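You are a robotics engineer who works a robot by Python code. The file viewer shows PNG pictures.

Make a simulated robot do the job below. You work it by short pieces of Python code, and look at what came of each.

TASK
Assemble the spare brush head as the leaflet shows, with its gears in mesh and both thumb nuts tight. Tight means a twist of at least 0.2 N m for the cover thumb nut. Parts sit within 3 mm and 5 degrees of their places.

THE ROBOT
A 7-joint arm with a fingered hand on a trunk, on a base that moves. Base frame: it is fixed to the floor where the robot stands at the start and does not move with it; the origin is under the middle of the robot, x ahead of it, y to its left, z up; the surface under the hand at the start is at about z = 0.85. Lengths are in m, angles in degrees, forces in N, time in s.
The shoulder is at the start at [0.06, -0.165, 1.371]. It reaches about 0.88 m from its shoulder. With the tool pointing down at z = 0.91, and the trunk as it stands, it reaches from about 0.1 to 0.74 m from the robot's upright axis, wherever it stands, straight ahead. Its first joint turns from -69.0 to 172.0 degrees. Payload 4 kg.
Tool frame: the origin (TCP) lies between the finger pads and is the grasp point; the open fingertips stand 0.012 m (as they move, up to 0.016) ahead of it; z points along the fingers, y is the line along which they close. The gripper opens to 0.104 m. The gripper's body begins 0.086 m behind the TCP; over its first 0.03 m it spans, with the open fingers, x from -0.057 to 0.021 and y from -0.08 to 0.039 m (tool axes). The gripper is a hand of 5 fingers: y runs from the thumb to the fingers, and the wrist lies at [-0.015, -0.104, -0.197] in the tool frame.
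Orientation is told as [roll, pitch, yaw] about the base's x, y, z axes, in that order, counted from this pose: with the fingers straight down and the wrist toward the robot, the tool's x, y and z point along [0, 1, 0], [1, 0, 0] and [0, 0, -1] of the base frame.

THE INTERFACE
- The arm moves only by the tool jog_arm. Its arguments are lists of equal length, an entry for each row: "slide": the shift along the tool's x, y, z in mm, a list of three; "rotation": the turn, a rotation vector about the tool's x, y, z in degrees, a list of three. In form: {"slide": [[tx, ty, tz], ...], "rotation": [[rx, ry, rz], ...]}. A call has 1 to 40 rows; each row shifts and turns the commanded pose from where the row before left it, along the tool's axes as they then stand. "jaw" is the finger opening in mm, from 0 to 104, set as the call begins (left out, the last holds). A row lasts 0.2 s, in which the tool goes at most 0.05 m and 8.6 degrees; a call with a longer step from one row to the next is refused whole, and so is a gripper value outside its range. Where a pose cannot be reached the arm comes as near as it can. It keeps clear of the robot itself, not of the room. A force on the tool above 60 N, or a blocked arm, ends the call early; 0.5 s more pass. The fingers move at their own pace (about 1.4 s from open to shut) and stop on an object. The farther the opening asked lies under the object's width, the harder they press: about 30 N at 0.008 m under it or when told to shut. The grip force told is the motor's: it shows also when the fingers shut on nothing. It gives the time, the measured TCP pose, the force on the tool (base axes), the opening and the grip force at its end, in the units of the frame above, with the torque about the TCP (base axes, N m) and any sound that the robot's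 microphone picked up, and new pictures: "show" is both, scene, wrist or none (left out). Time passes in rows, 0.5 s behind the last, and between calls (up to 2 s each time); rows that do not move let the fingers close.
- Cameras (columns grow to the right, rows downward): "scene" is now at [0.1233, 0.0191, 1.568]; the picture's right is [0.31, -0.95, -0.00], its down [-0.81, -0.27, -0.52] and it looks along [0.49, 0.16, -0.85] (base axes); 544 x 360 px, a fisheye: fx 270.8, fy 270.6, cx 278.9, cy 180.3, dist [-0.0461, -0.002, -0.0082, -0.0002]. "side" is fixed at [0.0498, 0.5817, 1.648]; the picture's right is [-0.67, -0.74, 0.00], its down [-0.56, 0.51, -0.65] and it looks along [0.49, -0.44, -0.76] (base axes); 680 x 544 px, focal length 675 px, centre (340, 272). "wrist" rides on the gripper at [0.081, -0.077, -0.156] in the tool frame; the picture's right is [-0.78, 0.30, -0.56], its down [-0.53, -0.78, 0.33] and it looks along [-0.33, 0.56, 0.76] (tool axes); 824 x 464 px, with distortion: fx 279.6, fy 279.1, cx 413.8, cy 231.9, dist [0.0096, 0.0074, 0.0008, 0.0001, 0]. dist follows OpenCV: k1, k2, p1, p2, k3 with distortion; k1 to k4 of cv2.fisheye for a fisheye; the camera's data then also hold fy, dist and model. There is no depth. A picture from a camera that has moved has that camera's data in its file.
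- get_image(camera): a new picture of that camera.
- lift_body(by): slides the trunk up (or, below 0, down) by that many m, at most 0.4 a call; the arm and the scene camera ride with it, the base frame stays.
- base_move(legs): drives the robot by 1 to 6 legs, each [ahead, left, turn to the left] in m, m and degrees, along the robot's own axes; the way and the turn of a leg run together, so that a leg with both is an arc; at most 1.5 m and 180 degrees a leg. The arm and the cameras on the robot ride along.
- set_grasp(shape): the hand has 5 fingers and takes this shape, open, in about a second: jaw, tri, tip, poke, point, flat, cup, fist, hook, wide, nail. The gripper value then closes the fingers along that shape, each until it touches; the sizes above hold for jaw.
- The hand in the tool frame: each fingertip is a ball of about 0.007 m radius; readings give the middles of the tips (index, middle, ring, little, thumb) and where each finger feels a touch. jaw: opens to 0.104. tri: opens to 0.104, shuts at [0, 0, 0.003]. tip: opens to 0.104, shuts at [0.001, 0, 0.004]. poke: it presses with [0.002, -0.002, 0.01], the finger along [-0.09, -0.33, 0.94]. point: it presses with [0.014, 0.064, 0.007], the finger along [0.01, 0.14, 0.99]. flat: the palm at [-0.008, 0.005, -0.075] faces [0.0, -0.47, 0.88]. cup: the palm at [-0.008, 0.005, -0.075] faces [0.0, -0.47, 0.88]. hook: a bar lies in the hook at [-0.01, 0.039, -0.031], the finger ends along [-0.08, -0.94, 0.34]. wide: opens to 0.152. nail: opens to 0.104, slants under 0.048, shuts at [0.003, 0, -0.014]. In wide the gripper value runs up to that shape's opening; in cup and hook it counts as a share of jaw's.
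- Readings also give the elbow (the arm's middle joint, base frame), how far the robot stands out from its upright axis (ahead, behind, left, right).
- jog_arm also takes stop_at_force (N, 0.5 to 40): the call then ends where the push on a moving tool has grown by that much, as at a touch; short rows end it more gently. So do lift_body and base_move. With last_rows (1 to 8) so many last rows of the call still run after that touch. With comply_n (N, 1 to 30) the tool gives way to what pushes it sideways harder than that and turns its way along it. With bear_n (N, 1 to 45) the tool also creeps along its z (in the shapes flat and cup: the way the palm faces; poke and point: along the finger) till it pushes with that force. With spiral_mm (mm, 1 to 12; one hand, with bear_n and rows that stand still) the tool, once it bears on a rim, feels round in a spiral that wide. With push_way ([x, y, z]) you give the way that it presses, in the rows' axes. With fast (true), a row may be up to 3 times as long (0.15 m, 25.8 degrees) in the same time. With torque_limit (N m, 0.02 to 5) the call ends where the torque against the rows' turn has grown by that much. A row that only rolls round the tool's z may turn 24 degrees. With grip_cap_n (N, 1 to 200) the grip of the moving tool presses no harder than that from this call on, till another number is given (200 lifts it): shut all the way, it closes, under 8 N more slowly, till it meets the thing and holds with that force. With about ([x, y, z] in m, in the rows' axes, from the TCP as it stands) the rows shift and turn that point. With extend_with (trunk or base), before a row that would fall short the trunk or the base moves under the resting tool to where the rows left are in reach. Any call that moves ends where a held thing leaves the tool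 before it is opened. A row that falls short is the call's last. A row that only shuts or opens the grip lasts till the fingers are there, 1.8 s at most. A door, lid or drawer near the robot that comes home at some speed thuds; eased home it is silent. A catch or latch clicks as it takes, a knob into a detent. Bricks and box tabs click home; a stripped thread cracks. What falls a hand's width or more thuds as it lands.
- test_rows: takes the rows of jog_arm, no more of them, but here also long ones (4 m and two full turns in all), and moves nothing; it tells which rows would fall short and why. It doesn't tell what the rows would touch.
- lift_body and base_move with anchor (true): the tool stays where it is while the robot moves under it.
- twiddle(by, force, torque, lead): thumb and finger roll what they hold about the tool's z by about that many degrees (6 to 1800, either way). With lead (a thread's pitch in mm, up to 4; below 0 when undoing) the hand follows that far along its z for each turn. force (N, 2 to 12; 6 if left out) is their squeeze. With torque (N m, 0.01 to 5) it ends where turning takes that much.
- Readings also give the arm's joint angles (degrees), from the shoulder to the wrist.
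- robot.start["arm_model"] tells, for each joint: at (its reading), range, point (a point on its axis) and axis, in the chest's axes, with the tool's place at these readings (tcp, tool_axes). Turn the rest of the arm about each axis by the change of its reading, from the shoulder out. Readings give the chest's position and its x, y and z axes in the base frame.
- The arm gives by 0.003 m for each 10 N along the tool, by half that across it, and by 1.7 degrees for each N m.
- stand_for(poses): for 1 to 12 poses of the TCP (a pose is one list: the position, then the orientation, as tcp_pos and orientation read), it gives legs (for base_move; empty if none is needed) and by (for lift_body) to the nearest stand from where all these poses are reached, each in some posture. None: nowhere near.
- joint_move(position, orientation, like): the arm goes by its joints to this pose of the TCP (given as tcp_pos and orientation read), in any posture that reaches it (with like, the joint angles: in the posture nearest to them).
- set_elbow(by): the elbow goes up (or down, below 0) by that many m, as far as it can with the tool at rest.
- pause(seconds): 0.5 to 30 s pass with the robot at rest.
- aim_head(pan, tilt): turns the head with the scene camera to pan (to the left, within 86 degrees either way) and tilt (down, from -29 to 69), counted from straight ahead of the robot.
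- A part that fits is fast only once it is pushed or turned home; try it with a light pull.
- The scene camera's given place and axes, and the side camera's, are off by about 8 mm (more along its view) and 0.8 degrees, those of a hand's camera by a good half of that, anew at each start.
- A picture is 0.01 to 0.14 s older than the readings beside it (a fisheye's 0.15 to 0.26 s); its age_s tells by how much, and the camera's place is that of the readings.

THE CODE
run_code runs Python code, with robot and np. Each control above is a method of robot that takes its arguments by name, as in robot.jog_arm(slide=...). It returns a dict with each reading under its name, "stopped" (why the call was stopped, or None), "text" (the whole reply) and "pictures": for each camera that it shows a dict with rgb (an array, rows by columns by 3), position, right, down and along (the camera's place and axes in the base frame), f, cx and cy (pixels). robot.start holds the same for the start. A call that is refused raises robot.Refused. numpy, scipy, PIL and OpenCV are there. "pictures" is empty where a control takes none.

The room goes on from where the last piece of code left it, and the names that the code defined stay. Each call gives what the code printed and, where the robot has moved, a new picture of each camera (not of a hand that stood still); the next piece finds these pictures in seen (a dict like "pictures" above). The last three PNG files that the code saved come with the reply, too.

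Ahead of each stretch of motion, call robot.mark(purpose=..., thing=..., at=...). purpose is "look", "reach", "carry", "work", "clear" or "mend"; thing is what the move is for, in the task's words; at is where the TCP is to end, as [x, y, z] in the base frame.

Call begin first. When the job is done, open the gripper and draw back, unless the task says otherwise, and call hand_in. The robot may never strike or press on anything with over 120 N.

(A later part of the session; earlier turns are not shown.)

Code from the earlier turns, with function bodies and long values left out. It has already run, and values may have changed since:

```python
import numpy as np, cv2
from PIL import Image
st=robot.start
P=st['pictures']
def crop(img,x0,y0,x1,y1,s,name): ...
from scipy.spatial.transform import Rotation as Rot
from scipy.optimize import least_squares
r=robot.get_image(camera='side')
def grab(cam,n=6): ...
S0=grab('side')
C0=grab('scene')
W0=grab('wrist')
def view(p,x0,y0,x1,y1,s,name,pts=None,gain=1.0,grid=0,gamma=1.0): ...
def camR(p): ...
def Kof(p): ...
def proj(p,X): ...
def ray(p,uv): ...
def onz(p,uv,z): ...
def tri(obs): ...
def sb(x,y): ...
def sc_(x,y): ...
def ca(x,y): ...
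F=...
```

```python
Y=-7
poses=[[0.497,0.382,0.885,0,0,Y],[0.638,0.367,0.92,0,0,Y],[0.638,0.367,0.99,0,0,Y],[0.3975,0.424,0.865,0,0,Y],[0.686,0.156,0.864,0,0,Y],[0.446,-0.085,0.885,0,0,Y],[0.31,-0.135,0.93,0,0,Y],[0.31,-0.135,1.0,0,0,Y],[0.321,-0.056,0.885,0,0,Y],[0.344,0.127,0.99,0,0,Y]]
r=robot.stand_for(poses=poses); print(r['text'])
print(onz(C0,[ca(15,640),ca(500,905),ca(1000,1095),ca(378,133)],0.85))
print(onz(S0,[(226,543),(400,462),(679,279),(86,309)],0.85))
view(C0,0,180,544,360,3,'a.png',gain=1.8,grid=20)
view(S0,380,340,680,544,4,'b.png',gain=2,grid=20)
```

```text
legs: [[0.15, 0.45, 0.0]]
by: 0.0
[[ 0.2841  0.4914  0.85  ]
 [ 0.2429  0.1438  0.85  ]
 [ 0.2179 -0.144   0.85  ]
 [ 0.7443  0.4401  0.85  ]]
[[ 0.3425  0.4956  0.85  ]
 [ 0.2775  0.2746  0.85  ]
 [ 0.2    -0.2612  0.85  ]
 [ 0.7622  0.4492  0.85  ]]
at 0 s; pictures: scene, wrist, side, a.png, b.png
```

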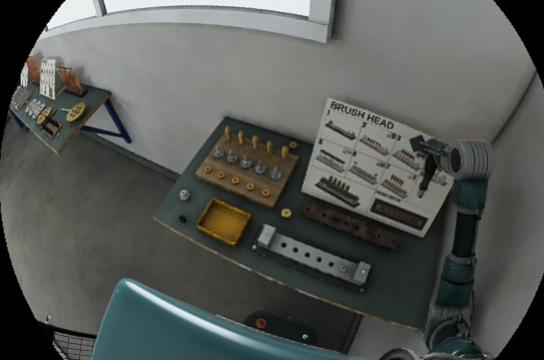

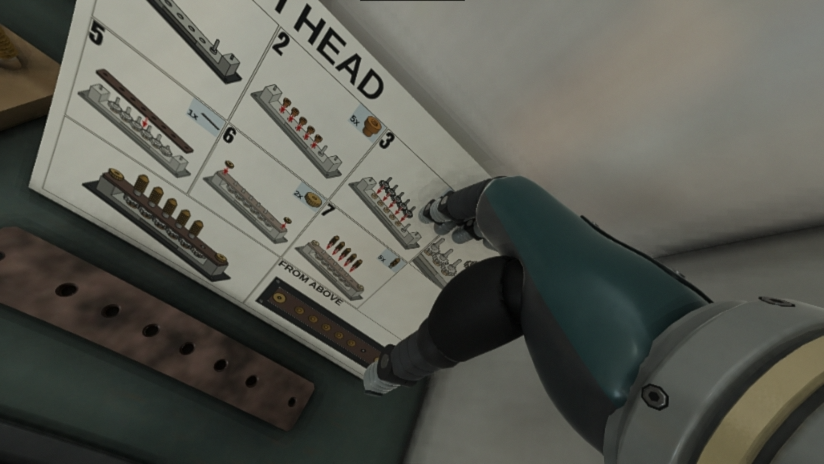

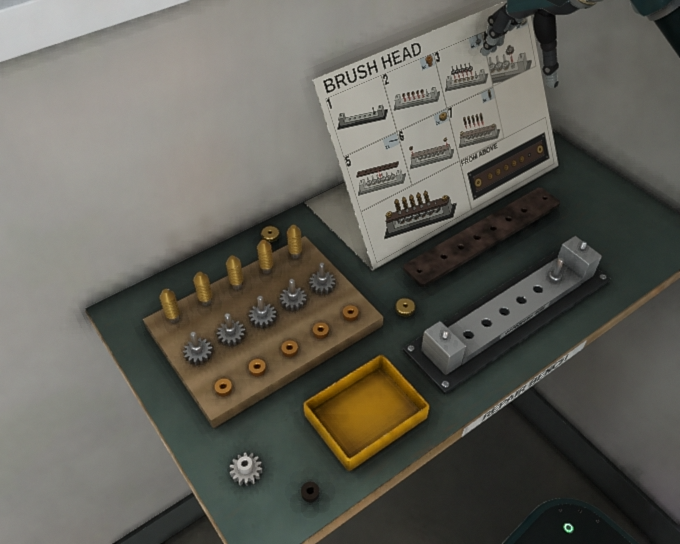

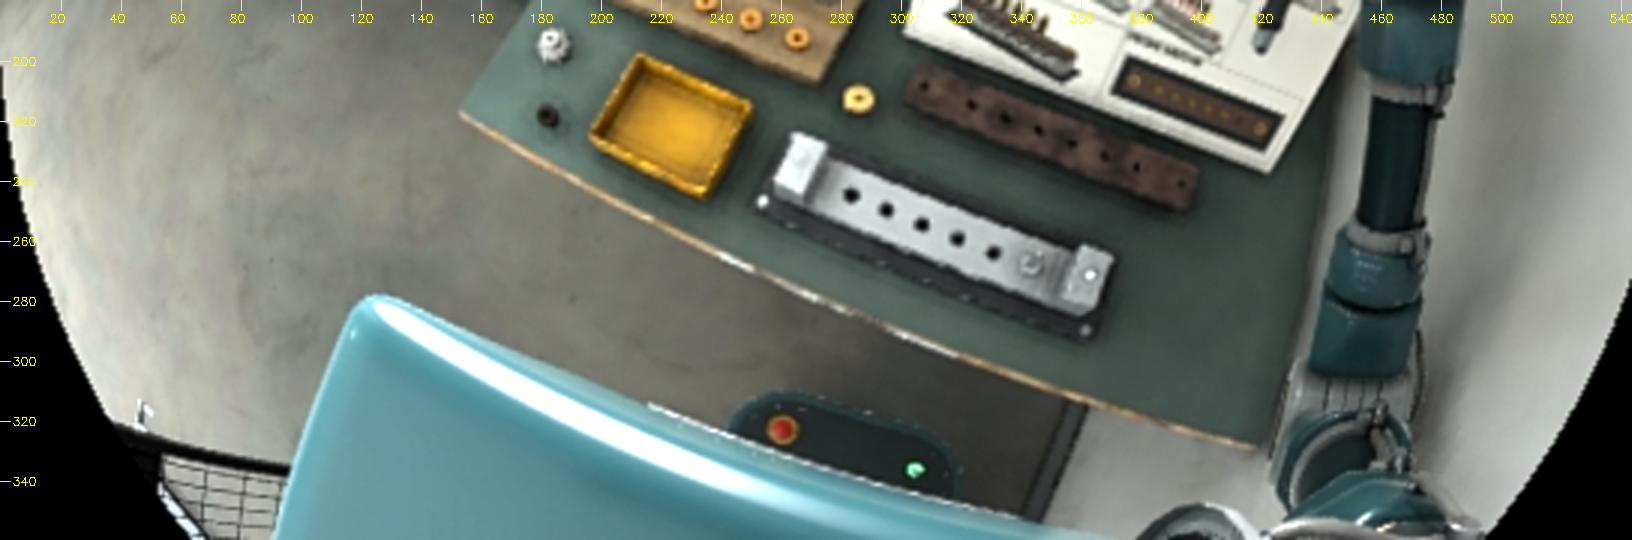

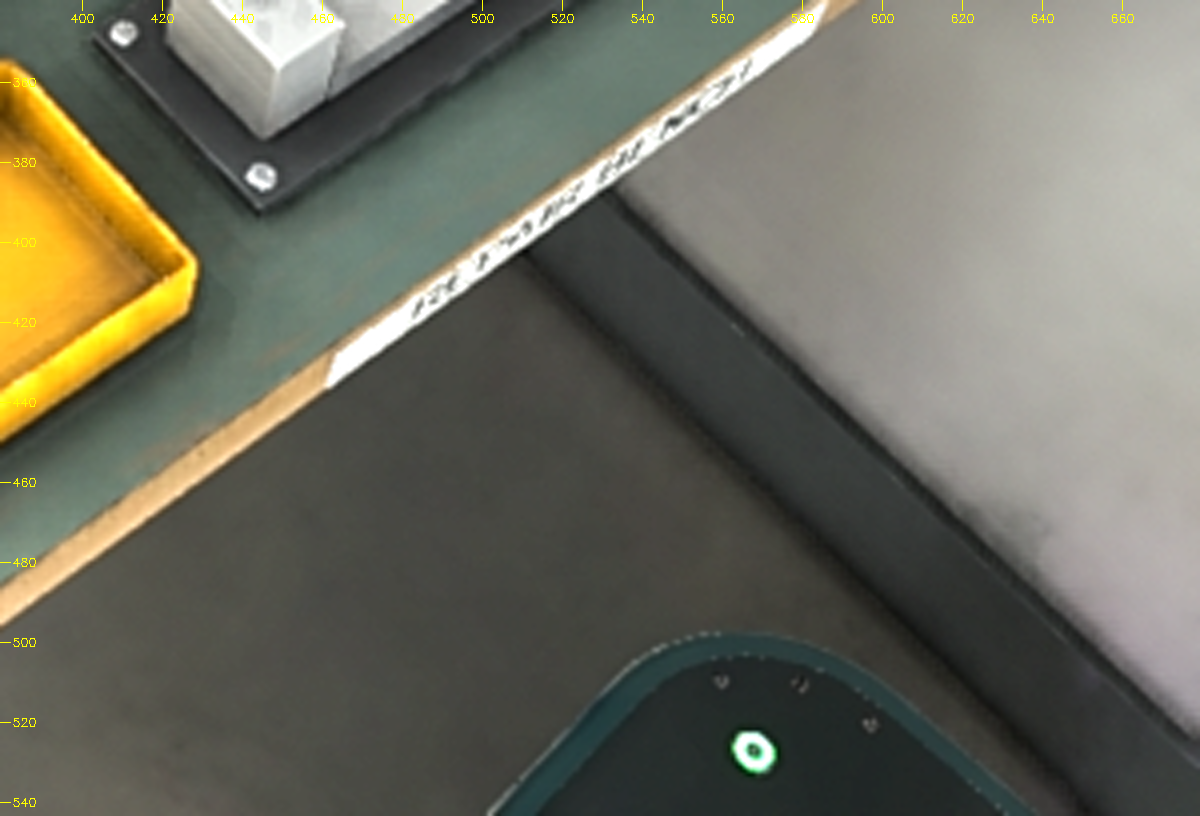

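```python
for z in (0,0.3,0.4): print(z,onz(C0,[(55,325),(97,333),(50,340),(68,359),(48,315)],z))
AM=st['arm_model']; q0=np.array(AM['at']); rng=np.array(AM['range']); PT=np.array(AM['point']); AX=np.array(AM['axis']); AX/=np.linalg.norm(AX,axis=1)[:,None]
R0=np.array([[0,1,0],[1,0,0],[0,0,-1.]]).T
def oriR(o): return Rot.from_euler('xyz',o,degrees=True).as_matrix()@R0
def fk(q):
    R=np.eye(3);t=np.zeros(3); el=None
    for i in range(7):
        Ri=Rot.from_rotvec(AX[i]*np.radians(q[i]-q0[i])).as_matrix(); ti=PT[i]-Ri@PT[i]
        if i==3: el=R@PT[3]+t
        t=R@ti+t; R=R@Ri
    return R@np.array(AM['tcp'])+t, R@np.array(AM['tool_axes']).T, el
def ik(p,R,qi=None):
    qi=q0 if qi is None else qi
    def f(q):
        a,b,_=fk(q); return np.r_[(a-p)*1000,Rot.from_matrix(b@R.T).as_rotvec()*200,0.02*(q-rng.mean(1))/ (rng[:,1]-rng[:,0])*100*np.abs((q-rng.mean(1))/(rng[:,1]-rng[:,0])*2)**3]
    s=least_squares(f,qi,bounds=(rng[:,0],rng[:,1]),max_nfev=60); a,b,el=fk(s.x)
    return s.x,np.linalg.norm(a-p)*1000,el
for bx,by,dz in [(0.03,0.25,0),(0.03,0.25,-0.12),(0.05,0.3,-0.1),(0.05,0.35,-0.1),(0.0,0.2,-0.15)]:
    print('---',bx,by,dz)
    for ps in poses:
        q,e,el=ik(np.array(ps[:3])-[bx,by,1.371+dz],oriR(ps[3:]))
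        print(ps[:3],np.round(q),round(e,1),np.round(el+[bx,by,1.371+dz],2))
```

```text
0 [[-0.7427  1.5487  0.    ]
 [-0.4919  1.1064  0.    ]
 [-0.9364  1.5774  0.    ]
 [-0.9316  1.3224 -0.    ]
 [-0.7248  1.6669  0.    ]]
0.3 [[-0.577   1.256   0.3   ]
 [-0.3742  0.8984  0.3   ]
 [-0.7336  1.2793  0.3   ]
 [-0.7298  1.073   0.3   ]
 [-0.5626  1.3516  0.3   ]]
0.4 [[-0.5218  1.1585  0.4   ]
 [-0.3349  0.8291  0.4   ]
 [-0.666   1.1799  0.4   ]
 [-0.6625  0.9899  0.4   ]
 [-0.5085  1.2466  0.4   ]]
--- 0.03 0.25 0
[0.497, 0.382, 0.885] [ 37.   6. -79.  86.   1. -84.  84.] 0.0 [0.3  0.07 1.1 ]
[0.638, 0.367, 0.92] [ 43.  -2. -60.  63.   3. -72.  65.] 0.0 [0.33 0.12 1.13]
[0.638, 0.367, 0.99] [ 52.   2. -67.  73.  14. -81.  69.] 0.0 [0.36 0.09 1.17]
[0.3975, 0.424, 0.865] [ 15.  -3. -70.  89. -23. -88.  76.] 0.0 [0.18 0.12 1.05]
[0.686, 0.156, 0.864] [ 33.  11. -34.  62.   4. -55.  38.] 0.0 [0.29 0.03 1.1 ]
[0.446, -0.085, 0.885] [-18.  40.   1. 108.  25. -51.  22.] 0.0 [ 0.03 -0.13  1.12]
[0.31, -0.135, 0.93] [-31.   9.  41. 123.  40. -68. -23.] 0.0 [-0.07  0.02  1.08]
[0.31, -0.135, 1.0] [-31.  15.  46. 131.  44. -77. -15.] 0.0 [-0.07 -0.01  1.09]
[0.321, -0.056, 0.885] [ -5.  83. -59. 123. -16. -44. 104.] 0.0 [ 0.09 -0.25  1.31]
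[0.344, 0.127, 0.99] [-22.  23. -21. 144. -10. -85.  36.] 1.5 [-0.01 -0.04  1.07]
--- 0.03 0.25 -0.12
[0.497, 0.382, 0.885] [  45.    6.  -74.  100.    9. -101.   80.] 0.0 [0.33 0.07 1.02]
[0.638, 0.367, 0.92] [ 55.   2. -64.  77.  15. -87.  66.] 0.0 [0.37 0.09 1.06]
[0.638, 0.367, 0.99] [ 82.   7. -91.  81.  46. -82.  84.] 0.0 [0.42 0.06 1.21]
[0.3975, 0.424, 0.865] [  10.  -10.  -60.  105.  -31. -101.   57.] 0.0 [0.15 0.17 0.93]
[0.686, 0.156, 0.864] [ 38.  17. -36.  80.  12. -74.  39.] 0.0 [ 0.3 -0.   1. ]
[0.446, -0.085, 0.885] [-16.  41.  14. 123.  33. -72.  19.] 0.0 [ 0.03 -0.14  1.  ]
[0.31, -0.135, 0.93] [-33.  22.  49. 136.  49. -82.  -6.] 0.0 [-0.07 -0.05  0.98]
[0.31, -0.135, 1.0] [-36.  34.  58. 141.  60. -87.   5.] 0.0 [-0.07 -0.12  1.03]
[0.321, -0.056, 0.885] [-34.  14.  32. 141.  31. -77.  -1.] 0.0 [-0.08 -0.01  0.97]
[0.344, 0.127, 0.99] [ 75.  53. -89. 144.  50. -99.  96.] 40.4 [ 0.3  -0.17  1.2 ]
--- 0.05 0.3 -0.1
[0.497, 0.382, 0.885] [ 16.   0. -48. 109. -18. -97.  50.] 0.0 [0.21 0.15 0.95]
[0.638, 0.367, 0.92] [ 46.   9. -58.  87.  11. -89.  62.] 0.0 [0.36 0.1  1.05]
[0.638, 0.367, 0.99] [ 70.  16. -79.  92.  35. -88.  79.] 0.0 [0.42 0.06 1.16]
[0.3975, 0.424, 0.865] [ -1.  -6. -54. 113. -36. -95.  50.] 0.0 [0.11 0.19 0.93]
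[0.686, 0.156, 0.864] [ 32.  21. -30.  84.  13. -71.  34.] 0.0 [0.29 0.03 1.01]
[0.446, -0.085, 0.885] [-13.  23.  30. 118.  34. -77.  -7.] 0.0 [ 0.05 -0.    0.97]
[0.31, -0.135, 0.93] [-32.  20.  56. 128.  54. -81. -18.] 0.0 [-0.05  0.01  1.  ]
[0.31, -0.135, 1.0] [-36.  29.  63. 133.  62. -86.  -8.] 0.0 [-0.05 -0.04  1.03]
[0.321, -0.056, 0.885] [-33.  10.  42. 134.  40. -75. -15.] 0.0 [-0.06  0.07  0.98]
[0.344, 0.127, 0.99] [   8.   52.  -19.  144.   39. -102.   56.] 50.6 [ 0.16 -0.13  1.06]
--- 0.05 0.35 -0.1
[0.497, 0.382, 0.885] [ 10.   3. -40. 114. -17. -94.  43.] 0.0 [0.18 0.18 0.94]
[0.638, 0.367, 0.92] [ 43.  14. -53.  92.  11. -88.  57.] 0.0 [0.34 0.12 1.04]
[0.638, 0.367, 0.99] [ 62.  22. -69.  97.  30. -91.  71.] 0.0 [0.4  0.08 1.13]
[0.3975, 0.424, 0.865] [ -6.  -2. -48. 120. -34. -92.  44.] 0.0 [0.09 0.21 0.93]
[0.686, 0.156, 0.864] [ 30.  24. -25.  84.  16. -69.  29.] 0.0 [0.28 0.05 1.01]
[0.446, -0.085, 0.885] [-11.  24.  36. 111.  38. -78. -14.] 0.0 [0.07 0.04 0.97]
[0.31, -0.135, 0.93] [-31.  24.  59. 119.  58. -81. -23.] 0.0 [-0.04  0.03  1.01]
[0.31, -0.135, 1.0] [-35.  32.  66. 124.  65. -86. -14.] 0.0 [-0.04 -0.01  1.04]
[0.321, -0.056, 0.885] [-30.  13.  49. 127.  46. -77. -21.] 0.0 [-0.05  0.1   0.98]
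[0.344, 0.127, 0.99] [-66.  83.  44. 144.  48. -60.  63.] 42.0 [ 0.09 -0.15  1.25]
--- 0.0 0.2 -0.15
[0.497, 0.382, 0.885] [  77.   -1. -100.   89.   41.  -88.  104.] 0.0 [0.39 0.07 1.14]
[0.638, 0.367, 0.92] [ 66.  -6. -71.  62.  24. -83.  69.] 0.0 [0.37 0.09 1.09]
[0.638, 0.367, 0.99] [ 83.  -3. -86.  65.  46. -82.  77.] 0.0 [0.39 0.08 1.18]
[0.3975, 0.424, 0.865] [  54.   -8.  -88.   95.   17. -107.   98.] 0.1 [0.33 0.11 1.02]
[0.686, 0.156, 0.864] [ 56.  18. -60.  71.  25. -71.  54.] 0.0 [ 0.34 -0.05  1.05]
[0.446, -0.085, 0.885] [ -4.  37.   5. 125.  28. -83.  23.] 0.0 [ 0.06 -0.17  0.95]
[0.31, -0.135, 0.93] [-33.  34.  40. 143.  45. -83.  13.] 0.0 [-0.08 -0.16  0.98]
[0.31, -0.135, 1.0] [-43.  52.  55. 144.  62. -82.  27.] 5.9 [-0.07 -0.24  1.07]
[0.321, -0.056, 0.885] [-49.  76.  15. 144.  22. -60.  69.] 7.8 [ 0.01 -0.29  1.16]
[0.344, 0.127, 0.99] [ 118.   32. -125.  144.   61.  -78.  122.] 19.8 [ 0.32 -0.13  1.35]
at 0 s; pictures: none, as the robot has not moved
```

```python
last=st
def curpose(r=None):
    r=r or last; return np.array(r['tcp_pos'],float),oriR(r['orientation'])
def rows_between(p,R,wps):
    sl=[];ro=[]
    for (p2,R2) in wps:
        sl.append((R.T@(np.array(p2)-p)*1000).tolist()); ro.append(Rot.from_matrix(R.T@R2).as_rotvec(degrees=True).tolist()); p=np.array(p2);R=R2
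    return sl,ro
def test(wp,off=(0,0,0)):
    p,R=curpose()
    sl,ro=rows_between(p,R,[(np.array(w[:3])-off,oriR(w[3:])) for w in wp])
    return robot.test_rows(slide=sl,rotation=ro)['text']
def P6(x,y,z,yaw=-7): return [x,y,z,0,0,yaw]
seqs={'A':[P6(.472,.177,.95),P6(.497,.382,.95),P6(.497,.382,.885),P6(.497,.382,.96),P6(.337,.079,.96),P6(.337,.079,.885),P6(.337,.079,.96),P6(.321,-.056,.96),P6(.321,-.056,.885)],
'B':[P6(.472,.177,.99),P6(.638,.367,.99),P6(.638,.367,.92),P6(.638,.367,1.0),P6(.337,.079,1.0),P6(.344,.127,.97),P6(.344,.127,.93),P6(.31,-.135,.99),P6(.31,-.135,.93)],
'C':[P6(.472,.177,.96),P6(.3975,.424,.96),P6(.3975,.424,.865),P6(.3975,.424,.97),P6(.686,.156,1.0),P6(.686,.156,.864),P6(.686,.156,1.0),P6(.446,-.085,1.0),P6(.446,-.085,.885)]}
for off in [(0,0.25,0),(0.0,0.32,0),(0.04,0.36,0)]:
    print('==',off)
    for k,s in seqs.items(): print(k,test(s,np.array(off)))
```

```text
== (0, 0.25, 0)
A every row is in reach
fingertips at the last pose, as now bent (base frame): [[0.378, -0.306, 0.882], [0.377, -0.323, 0.881], [0.375, -0.34, 0.885], [0.371, -0.355, 0.904], [0.261, -0.298, 0.883]]
B every row is in reach
fingertips at the last pose, as now bent (base frame): [[0.367, -0.385, 0.927], [0.366, -0.402, 0.926], [0.364, -0.419, 0.93], [0.36, -0.434, 0.95], [0.25, -0.377, 0.928]]
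C every row is in reach
fingertips at the last pose, as now bent (base frame): [[0.503, -0.336, 0.883], [0.502, -0.353, 0.882], [0.5, -0.37, 0.886], [0.496, -0.384, 0.905], [0.386, -0.327, 0.883]]
== (0.0, 0.32, 0)
A every row is in reach
fingertips at the last pose, as now bent (base frame): [[0.378, -0.376, 0.882], [0.377, -0.393, 0.881], [0.375, -0.41, 0.885], [0.371, -0.425, 0.905], [0.261, -0.368, 0.883]]
B every row is in reach
fingertips at the last pose, as now bent (base frame): [[0.367, -0.455, 0.928], [0.366, -0.472, 0.927], [0.363, -0.489, 0.931], [0.36, -0.504, 0.95], [0.25, -0.447, 0.928]]
C every row is in reach
fingertips at the last pose, as now bent (base frame): [[0.503, -0.406, 0.883], [0.502, -0.423, 0.882], [0.5, -0.44, 0.886], [0.496, -0.454, 0.905], [0.386, -0.397, 0.883]]
== (0.04, 0.36, 0)
A every row is in reach
fingertips at the last pose, as now bent (base frame): [[0.338, -0.416, 0.882], [0.337, -0.433, 0.881], [0.335, -0.45, 0.885], [0.331, -0.465, 0.905], [0.221, -0.408, 0.883]]
B every row is in reach
fingertips at the last pose, as now bent (base frame): [[0.327, -0.495, 0.928], [0.325, -0.512, 0.927], [0.323, -0.529, 0.931], [0.32, -0.544, 0.95], [0.21, -0.487, 0.928]]
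C every row is in reach
fingertips at the last pose, as now bent (base frame): [[0.463, -0.446, 0.883], [0.462, -0.463, 0.882], [0.46, -0.48, 0.886], [0.456, -0.494, 0.905], [0.346, -0.437, 0.883]]
at 0 s; pictures: scene, wrist, side
```

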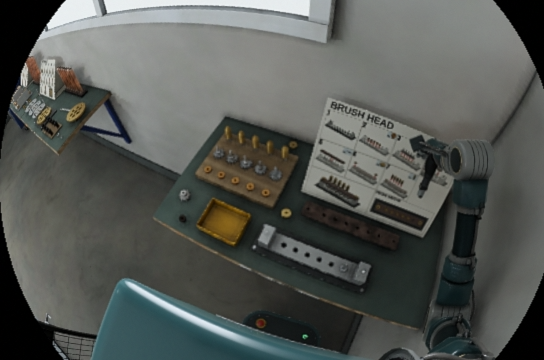

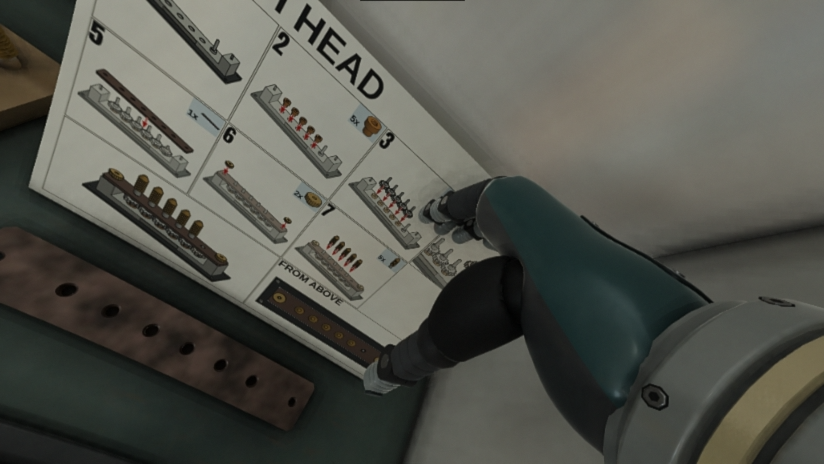

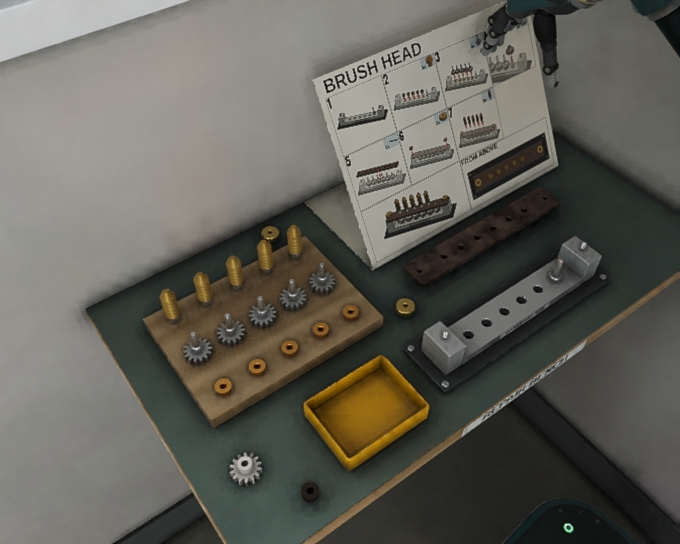

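```python
for z in (1.38,1.42,1.46):
    X=onz(C0,[(125,278),(200,313),(340,353)],z); print(z,X)
    for by in (0.15,0.2,0.25): print('   ',by,np.round(proj(S0,X+[0,by,0])).tolist())
for off in [(0,0.15,0),(0.0,0.2,0)]:
    print('==',off)
    for k,s in seqs.items(): print(k,test(s,np.array(off)).split('fingertips')[0])
    for ps in poses:
        q,e,el=ik(np.array(ps[:3])-[off[0],off[1],1.371],oriR(ps[3:]))
        print(ps[:3],np.round(q),round(e,1))
```

```text
1.38 [[ 0.1087  0.1421  1.38  ]
 [ 0.1119  0.0737  1.38  ]
 [ 0.1147 -0.0265  1.38  ]]
    0.15 [[671.0, 264.0], [728.0, 201.0], [800.0, 127.0]]
    0.2 [[618.0, 314.0], [683.0, 243.0], [764.0, 161.0]]
    0.25 [[557.0, 371.0], [633.0, 291.0], [724.0, 199.0]]
1.42 [[ 0.1118  0.116   1.42  ]
 [ 0.1143  0.0621  1.42  ]
 [ 0.1165 -0.0168  1.42  ]]
    0.15 [[722.0, 182.0], [767.0, 135.0], [825.0, 78.0]]
    0.2 [[670.0, 229.0], [721.0, 176.0], [787.0, 112.0]]
    0.25 [[610.0, 284.0], [669.0, 222.0], [744.0, 150.0]]
1.46 [[ 0.1149  0.0898  1.46  ]
 [ 0.1168  0.0505  1.46  ]
 [ 0.1184 -0.0071  1.46  ]]
    0.15 [[778.0, 91.0], [810.0, 59.0], [854.0, 19.0]]
    0.2 [[727.0, 135.0], [764.0, 98.0], [814.0, 52.0]]
    0.25 [[668.0, 185.0], [711.0, 143.0], [768.0, 90.0]]
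== (0, 0.15, 0)
A every row is in reach

B would fall short: row 3 (row 3: joint 2 at its end (1 is at the shoulder); short by 0.008 m and 0.0 degrees; another posture of the arm reaches the last pose; with extend_with the robot looks for a place from which the rows are in reach)

C every row is in reach

[0.497, 0.382, 0.885] [ 47. -12. -87.  60.  10. -78.  90.] 0.0
[0.638, 0.367, 0.92] [ 62. -23. -90.  24.  30. -55.  76.] 2.4
[0.638, 0.367, 0.99] [ 68. -17. -87.  40.  33. -67.  76.] 0.0
[0.3975, 0.424, 0.865] [ 35. -18. -87.  64.  -3. -85.  93.] 0.0
[0.686, 0.156, 0.864] [ 45.  -1. -46.  42.   3. -51.  49.] 0.0
[0.446, -0.085, 0.885] [ -5.  41. -21. 110.  11. -59.  42.] 0.0
[0.31, -0.135, 0.93] [ -0.  85. -57. 131.  -6. -49.  97.] 0.0
[0.31, -0.135, 1.0] [-33.  20.  24. 141.  26. -75.   8.] 0.0
[0.321, -0.056, 0.885] [-14.  58. -39. 127.  -7. -60.  75.] 0.0
[0.344, 0.127, 0.99] [-11.   7. -36. 135. -25. -93.  35.] 0.0
== (0.0, 0.2, 0)
A every row is in reach

B every row is in reach

C every row is in reach

[0.497, 0.382, 0.885] [ 40.  -4. -77.  72.   1. -80.  82.] 0.0
[0.638, 0.367, 0.92] [ 60. -11. -85.  42.  25. -62.  76.] 0.0
[0.638, 0.367, 0.99] [ 61.  -7. -75.  54.  21. -73.  72.] 0.0
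[0.3975, 0.424, 0.865] [ 32.  -8. -84.  76.  -6. -88.  90.] 0.0
[0.686, 0.156, 0.864] [ 41.   4. -40.  48.   4. -52.  43.] 0.0
[0.446, -0.085, 0.885] [ -9.  41. -11. 107.  18. -55.  33.] 0.0
[0.31, -0.135, 0.93] [-32.  14.  29. 126.  31. -64.  -8.] 0.0
[0.31, -0.135, 1.0] [-30.  18.  34. 135.  35. -76.  -3.] 0.0
[0.321, -0.056, 0.885] [-19.  67. -34. 124.  -5. -51.  80.] 0.0
[0.344, 0.127, 0.99] [-14.  12. -27. 138. -17. -90.  33.] 0.0
at 0 s; pictures: scene, wrist, side
```

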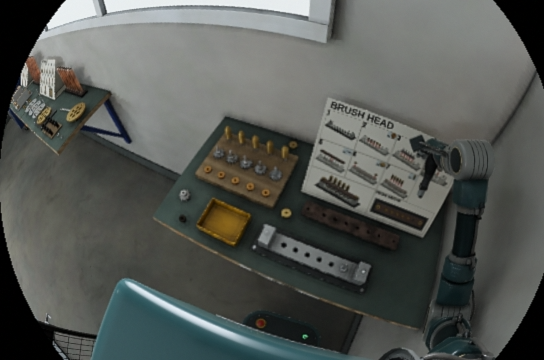

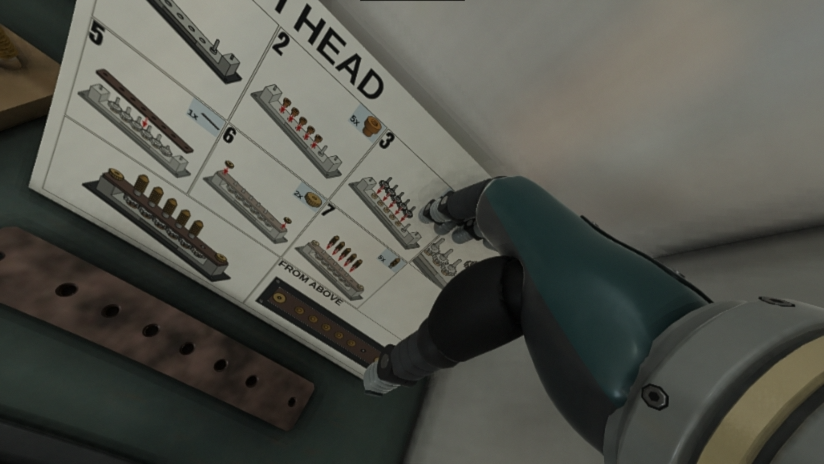

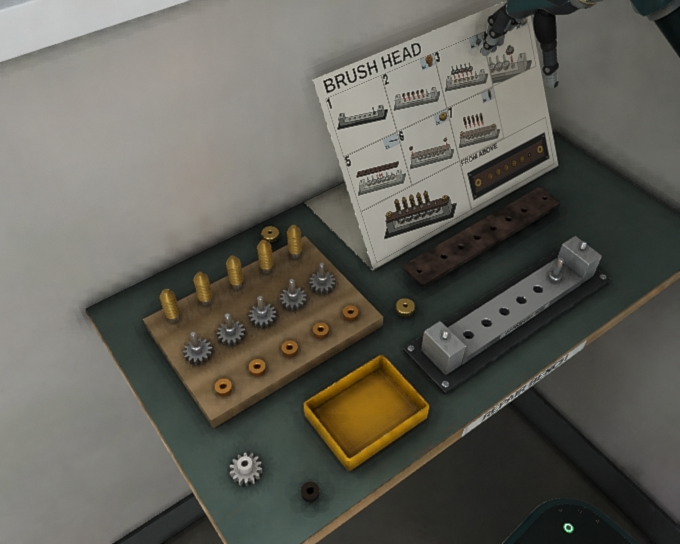

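```python
def brief(r):
    keys=['stopped','clock','tcp_pos','orientation','wrist_force','torque','gripper_width','finger_force']
    print(' | '.join(f"{k}={r.get(k)}" for k in keys))
    known=set(st.keys())|{'pictures'}
    ex={k:v for k,v in r.items() if k not in known}
    if ex: print('   ',ex)
robot.mark(purpose='reach',thing='bushings',at=[0.537,0.006,1.094])
last=robot.base_move(legs=[[0,0.21,0]])
print(last['text'])
C1=grab('scene',3); W1=grab('wrist',3); S1=grab('side',3); st1=last
```

```text
clock: 2.3
tcp_pos: [0.5371, 0.0025, 1.0921]
orientation: [0.1, 0.1, 0.1]
wrist_force: [-0.2, -0.1, 0.6]
torque: [0.03, 0.01, -0.02]
gripper_width: 0.1036
finger_force: 0.0
shape: jaw
fingertips: [[0.0062, 0.0582, 0.003], [-0.0112, 0.0593, 0.0039], [-0.0283, 0.0587, 0.0002], [-0.0431, 0.0572, -0.0188], [-0.0001, -0.0595, 0.0019]]
joint angles: [22.4, 25.2, -8.1, 116.4, 22.0, -96.6, 17.8]
elbow: [0.1964, -0.0984, 1.0908]
trunk travel left (down, up): [-0.866, 0.044]
robot x, y, heading: [-0.0033, 0.21, 0.2]
stands out: [0.613, 0.24, 0.24, 0.38]
chest position: [0.0022, 0.2055, 1.3714]
chest axes: [[1.0, -0.0001, -0.0021], [0.0001, 1.0, 0.0024], [0.0021, -0.0024, 1.0]]
head pan, tilt: [18.2, 58.7]
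at 2 s; pictures: scene, wrist, side
```

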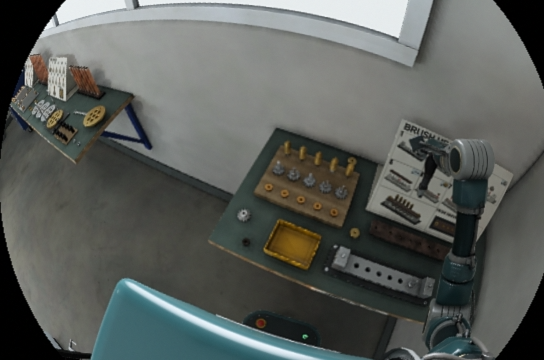

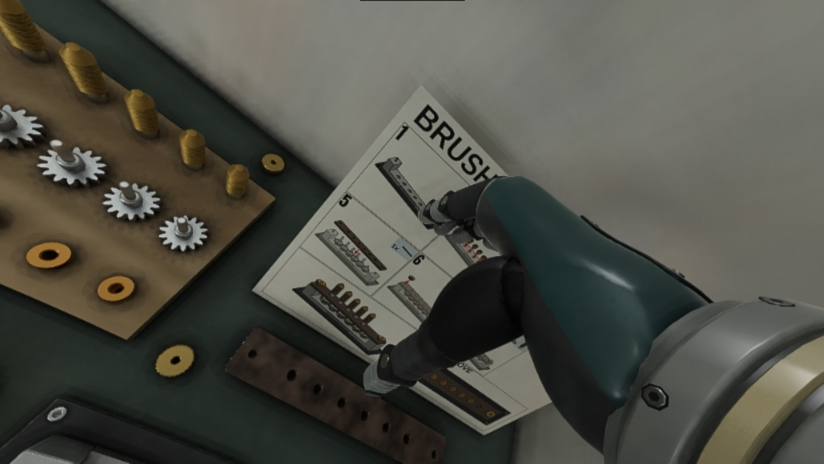

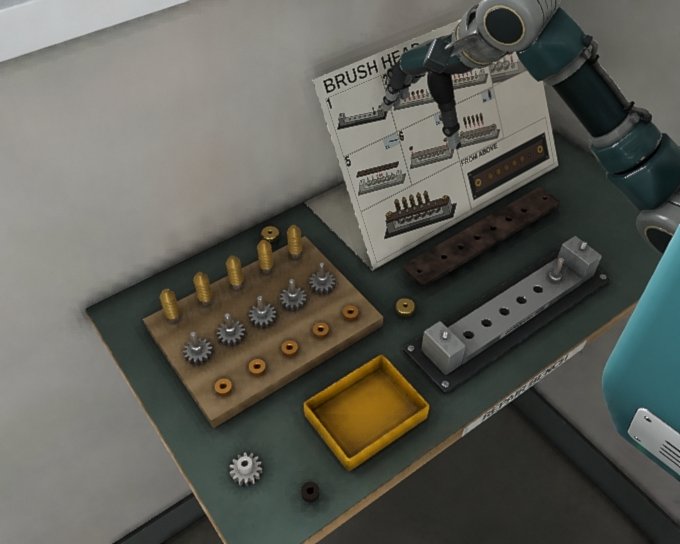

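```python
cmd_p=np.array([0.5371,0.0040,1.0929]); cmd_R=oriR([0,0,0])
LOG=[]
def spline_path(pts,step):
    # polyline with rounded corners, eased speed; returns points and their share of the way
    pts=[np.array(p,float) for p in pts]
    dense=[pts[0]]
    for i in range(1,len(pts)-1):
        a,b,c=pts[i-1],pts[i],pts[i+1]
        la,lc=np.linalg.norm(b-a),np.linalg.norm(c-b); d=min(0.025,la*0.45,lc*0.45)
        s=b+(a-b)/la*d; e=b+(c-b)/lc*d
        for t in np.linspace(0,1,9): dense.append((1-t)**2*s+2*t*(1-t)*b+t*t*e)
    dense.append(pts[-1]); dense=np.array(dense)
    L=np.r_[0,np.cumsum(np.linalg.norm(np.diff(dense,axis=0),axis=1))]
    n=max(1,int(np.ceil(L[-1]/step*1.3)))
    return dense,L,n
def plan(wps,R2=None,step=0.04,nmin=1):
    R2=cmd_R if R2 is None else R2
    dense,L,n=spline_path([cmd_p]+list(wps),step)
    rv=Rot.from_matrix(cmd_R.T@R2).as_rotvec()
    n=max(n,nmin,int(np.ceil(np.degrees(np.linalg.norm(rv))/6)))
    t=np.arange(1,n+1)/n; s=0.45*t+0.55*(3*t*t-2*t**3)
    out=[]
    for si in s:
        p=np.array([np.interp(si*L[-1],L,dense[:,k]) for k in range(3)]) if L[-1]>1e-9 else cmd_p.copy()
        out.append((p,cmd_R@Rot.from_rotvec(rv*si).as_matrix()))
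    return out
def run(path,quiet=False,**kw):
    global cmd_p,cmd_R,last
    sl,ro=rows_between(cmd_p,cmd_R,path)
    r=robot.jog_arm(slide=sl,rotation=ro,**kw); last=r
    cmd_p,cmd_R=path[-1][0].copy(),path[-1][1].copy()
    LOG.append((cmd_p.copy(),kw,{k:v for k,v in r.items() if k!='pictures'}))
    if not quiet:
        brief(r); print('    read-cmd mm',np.round((np.array(r['tcp_pos'])-cmd_p)*1000,1))
    return r
def go(wps,yaw=None,step=0.04,nmin=1,hold=0,R2=None,**kw):
    if yaw is not None: R2=oriR([0,0,yaw])
    path=plan(wps,R2,step,nmin); path+= [path[-1]]*hold
    return run(path,**kw)
IM={'S0':S0,'C0':C0,'W0':W0,'C1':C1,'W1':W1}
for k,rr in (('W0',st),('W1',st1)): IM[k]['read']={a:b for a,b in rr.items() if a!='pictures'}
def shot(name,cam='wrist',n=3):
    p=grab(cam,n); p['read']={a:b for a,b in last.items() if a!='pictures'}; p['cmd']=(cmd_p.copy(),cmd_R.copy()); IM[name]=p; return p
robot.mark(purpose='reach',thing='bushing',at=[0.472,0.177,0.885])
go([[0.462,0.177,0.975]],yaw=-7)
W2=shot('W2')
print(last['text'])
```

```text
stopped=None | clock=5.1 | tcp_pos=[0.4622, 0.1785, 0.9779] | orientation=[-0.2, 0.3, -6.7] | wrist_force=[0.0, -0.6, 0.3] | torque=[-0.01, 0.01, 0.02] | gripper_width=0.1036 | finger_force=0.0
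    {"joints allow a turn about the tool's z of": [60.0, -250.0]}
    read-cmd mm [0.2 1.5 2.9]
clock: 5.1
tcp_pos: [0.4622, 0.1785, 0.9779]
orientation: [-0.2, 0.3, -6.7]
wrist_force: [0.0, -0.6, 0.3]
torque: [-0.01, 0.01, 0.02]
gripper_width: 0.1036
finger_force: 0.0
shape: jaw
fingertips: [[0.0062, 0.0582, 0.003], [-0.0112, 0.0593, 0.0039], [-0.0283, 0.0587, 0.0002], [-0.0431, 0.0572, -0.0188], [-0.0001, -0.0595, 0.0019]]
joint angles: [10.0, 11.8, -35.2, 117.3, -9.6, -91.5, 41.8]
elbow: [0.1347, -0.0151, 1.0456]
joints allow a turn about the tool's z of: [60.0, -250.0]
trunk travel left (down, up): [-0.866, 0.044]
robot x, y, heading: [-0.0033, 0.2101, 0.2]
stands out: [0.537, 0.24, 0.24, 0.294]
chest position: [0.0027, 0.2073, 1.3706]
chest axes: [[1.0, -0.0001, -0.0015], [0.0001, 1.0, 0.0015], [0.0015, -0.0015, 1.0]]
head pan, tilt: [18.2, 58.7]
at 5 s; pictures: scene, wrist, side
```

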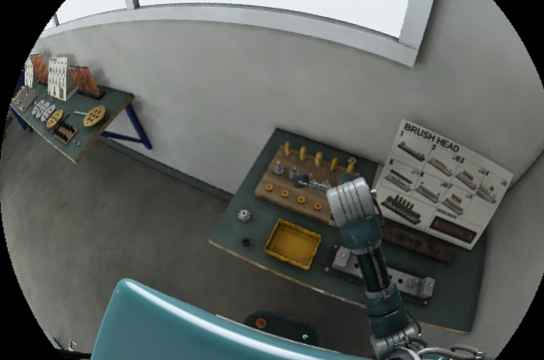

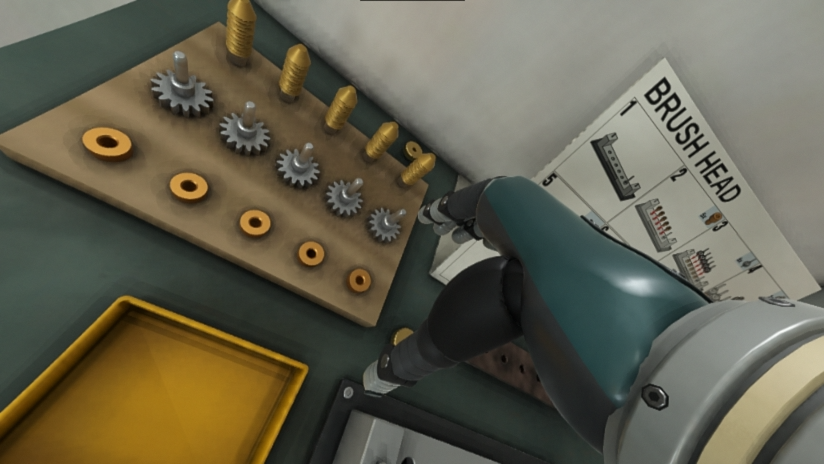

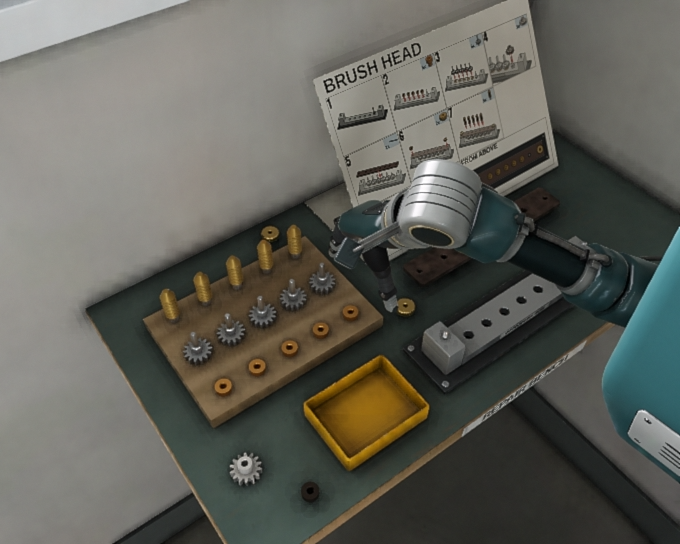

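```python
S2=shot('S2','side',5); C2=shot('C2','scene',3)
view(S2,430,0,560,110,10,'a.png',gain=1.3)
view(W2,60,20,440,330,4,'b.png',gain=1.4,grid=20)
view(W1,0,0,320,440,3,'c.png',gain=1.5,grid=20)
```

```text
at 5 s; pictures: a.png, b.png, c.png
```

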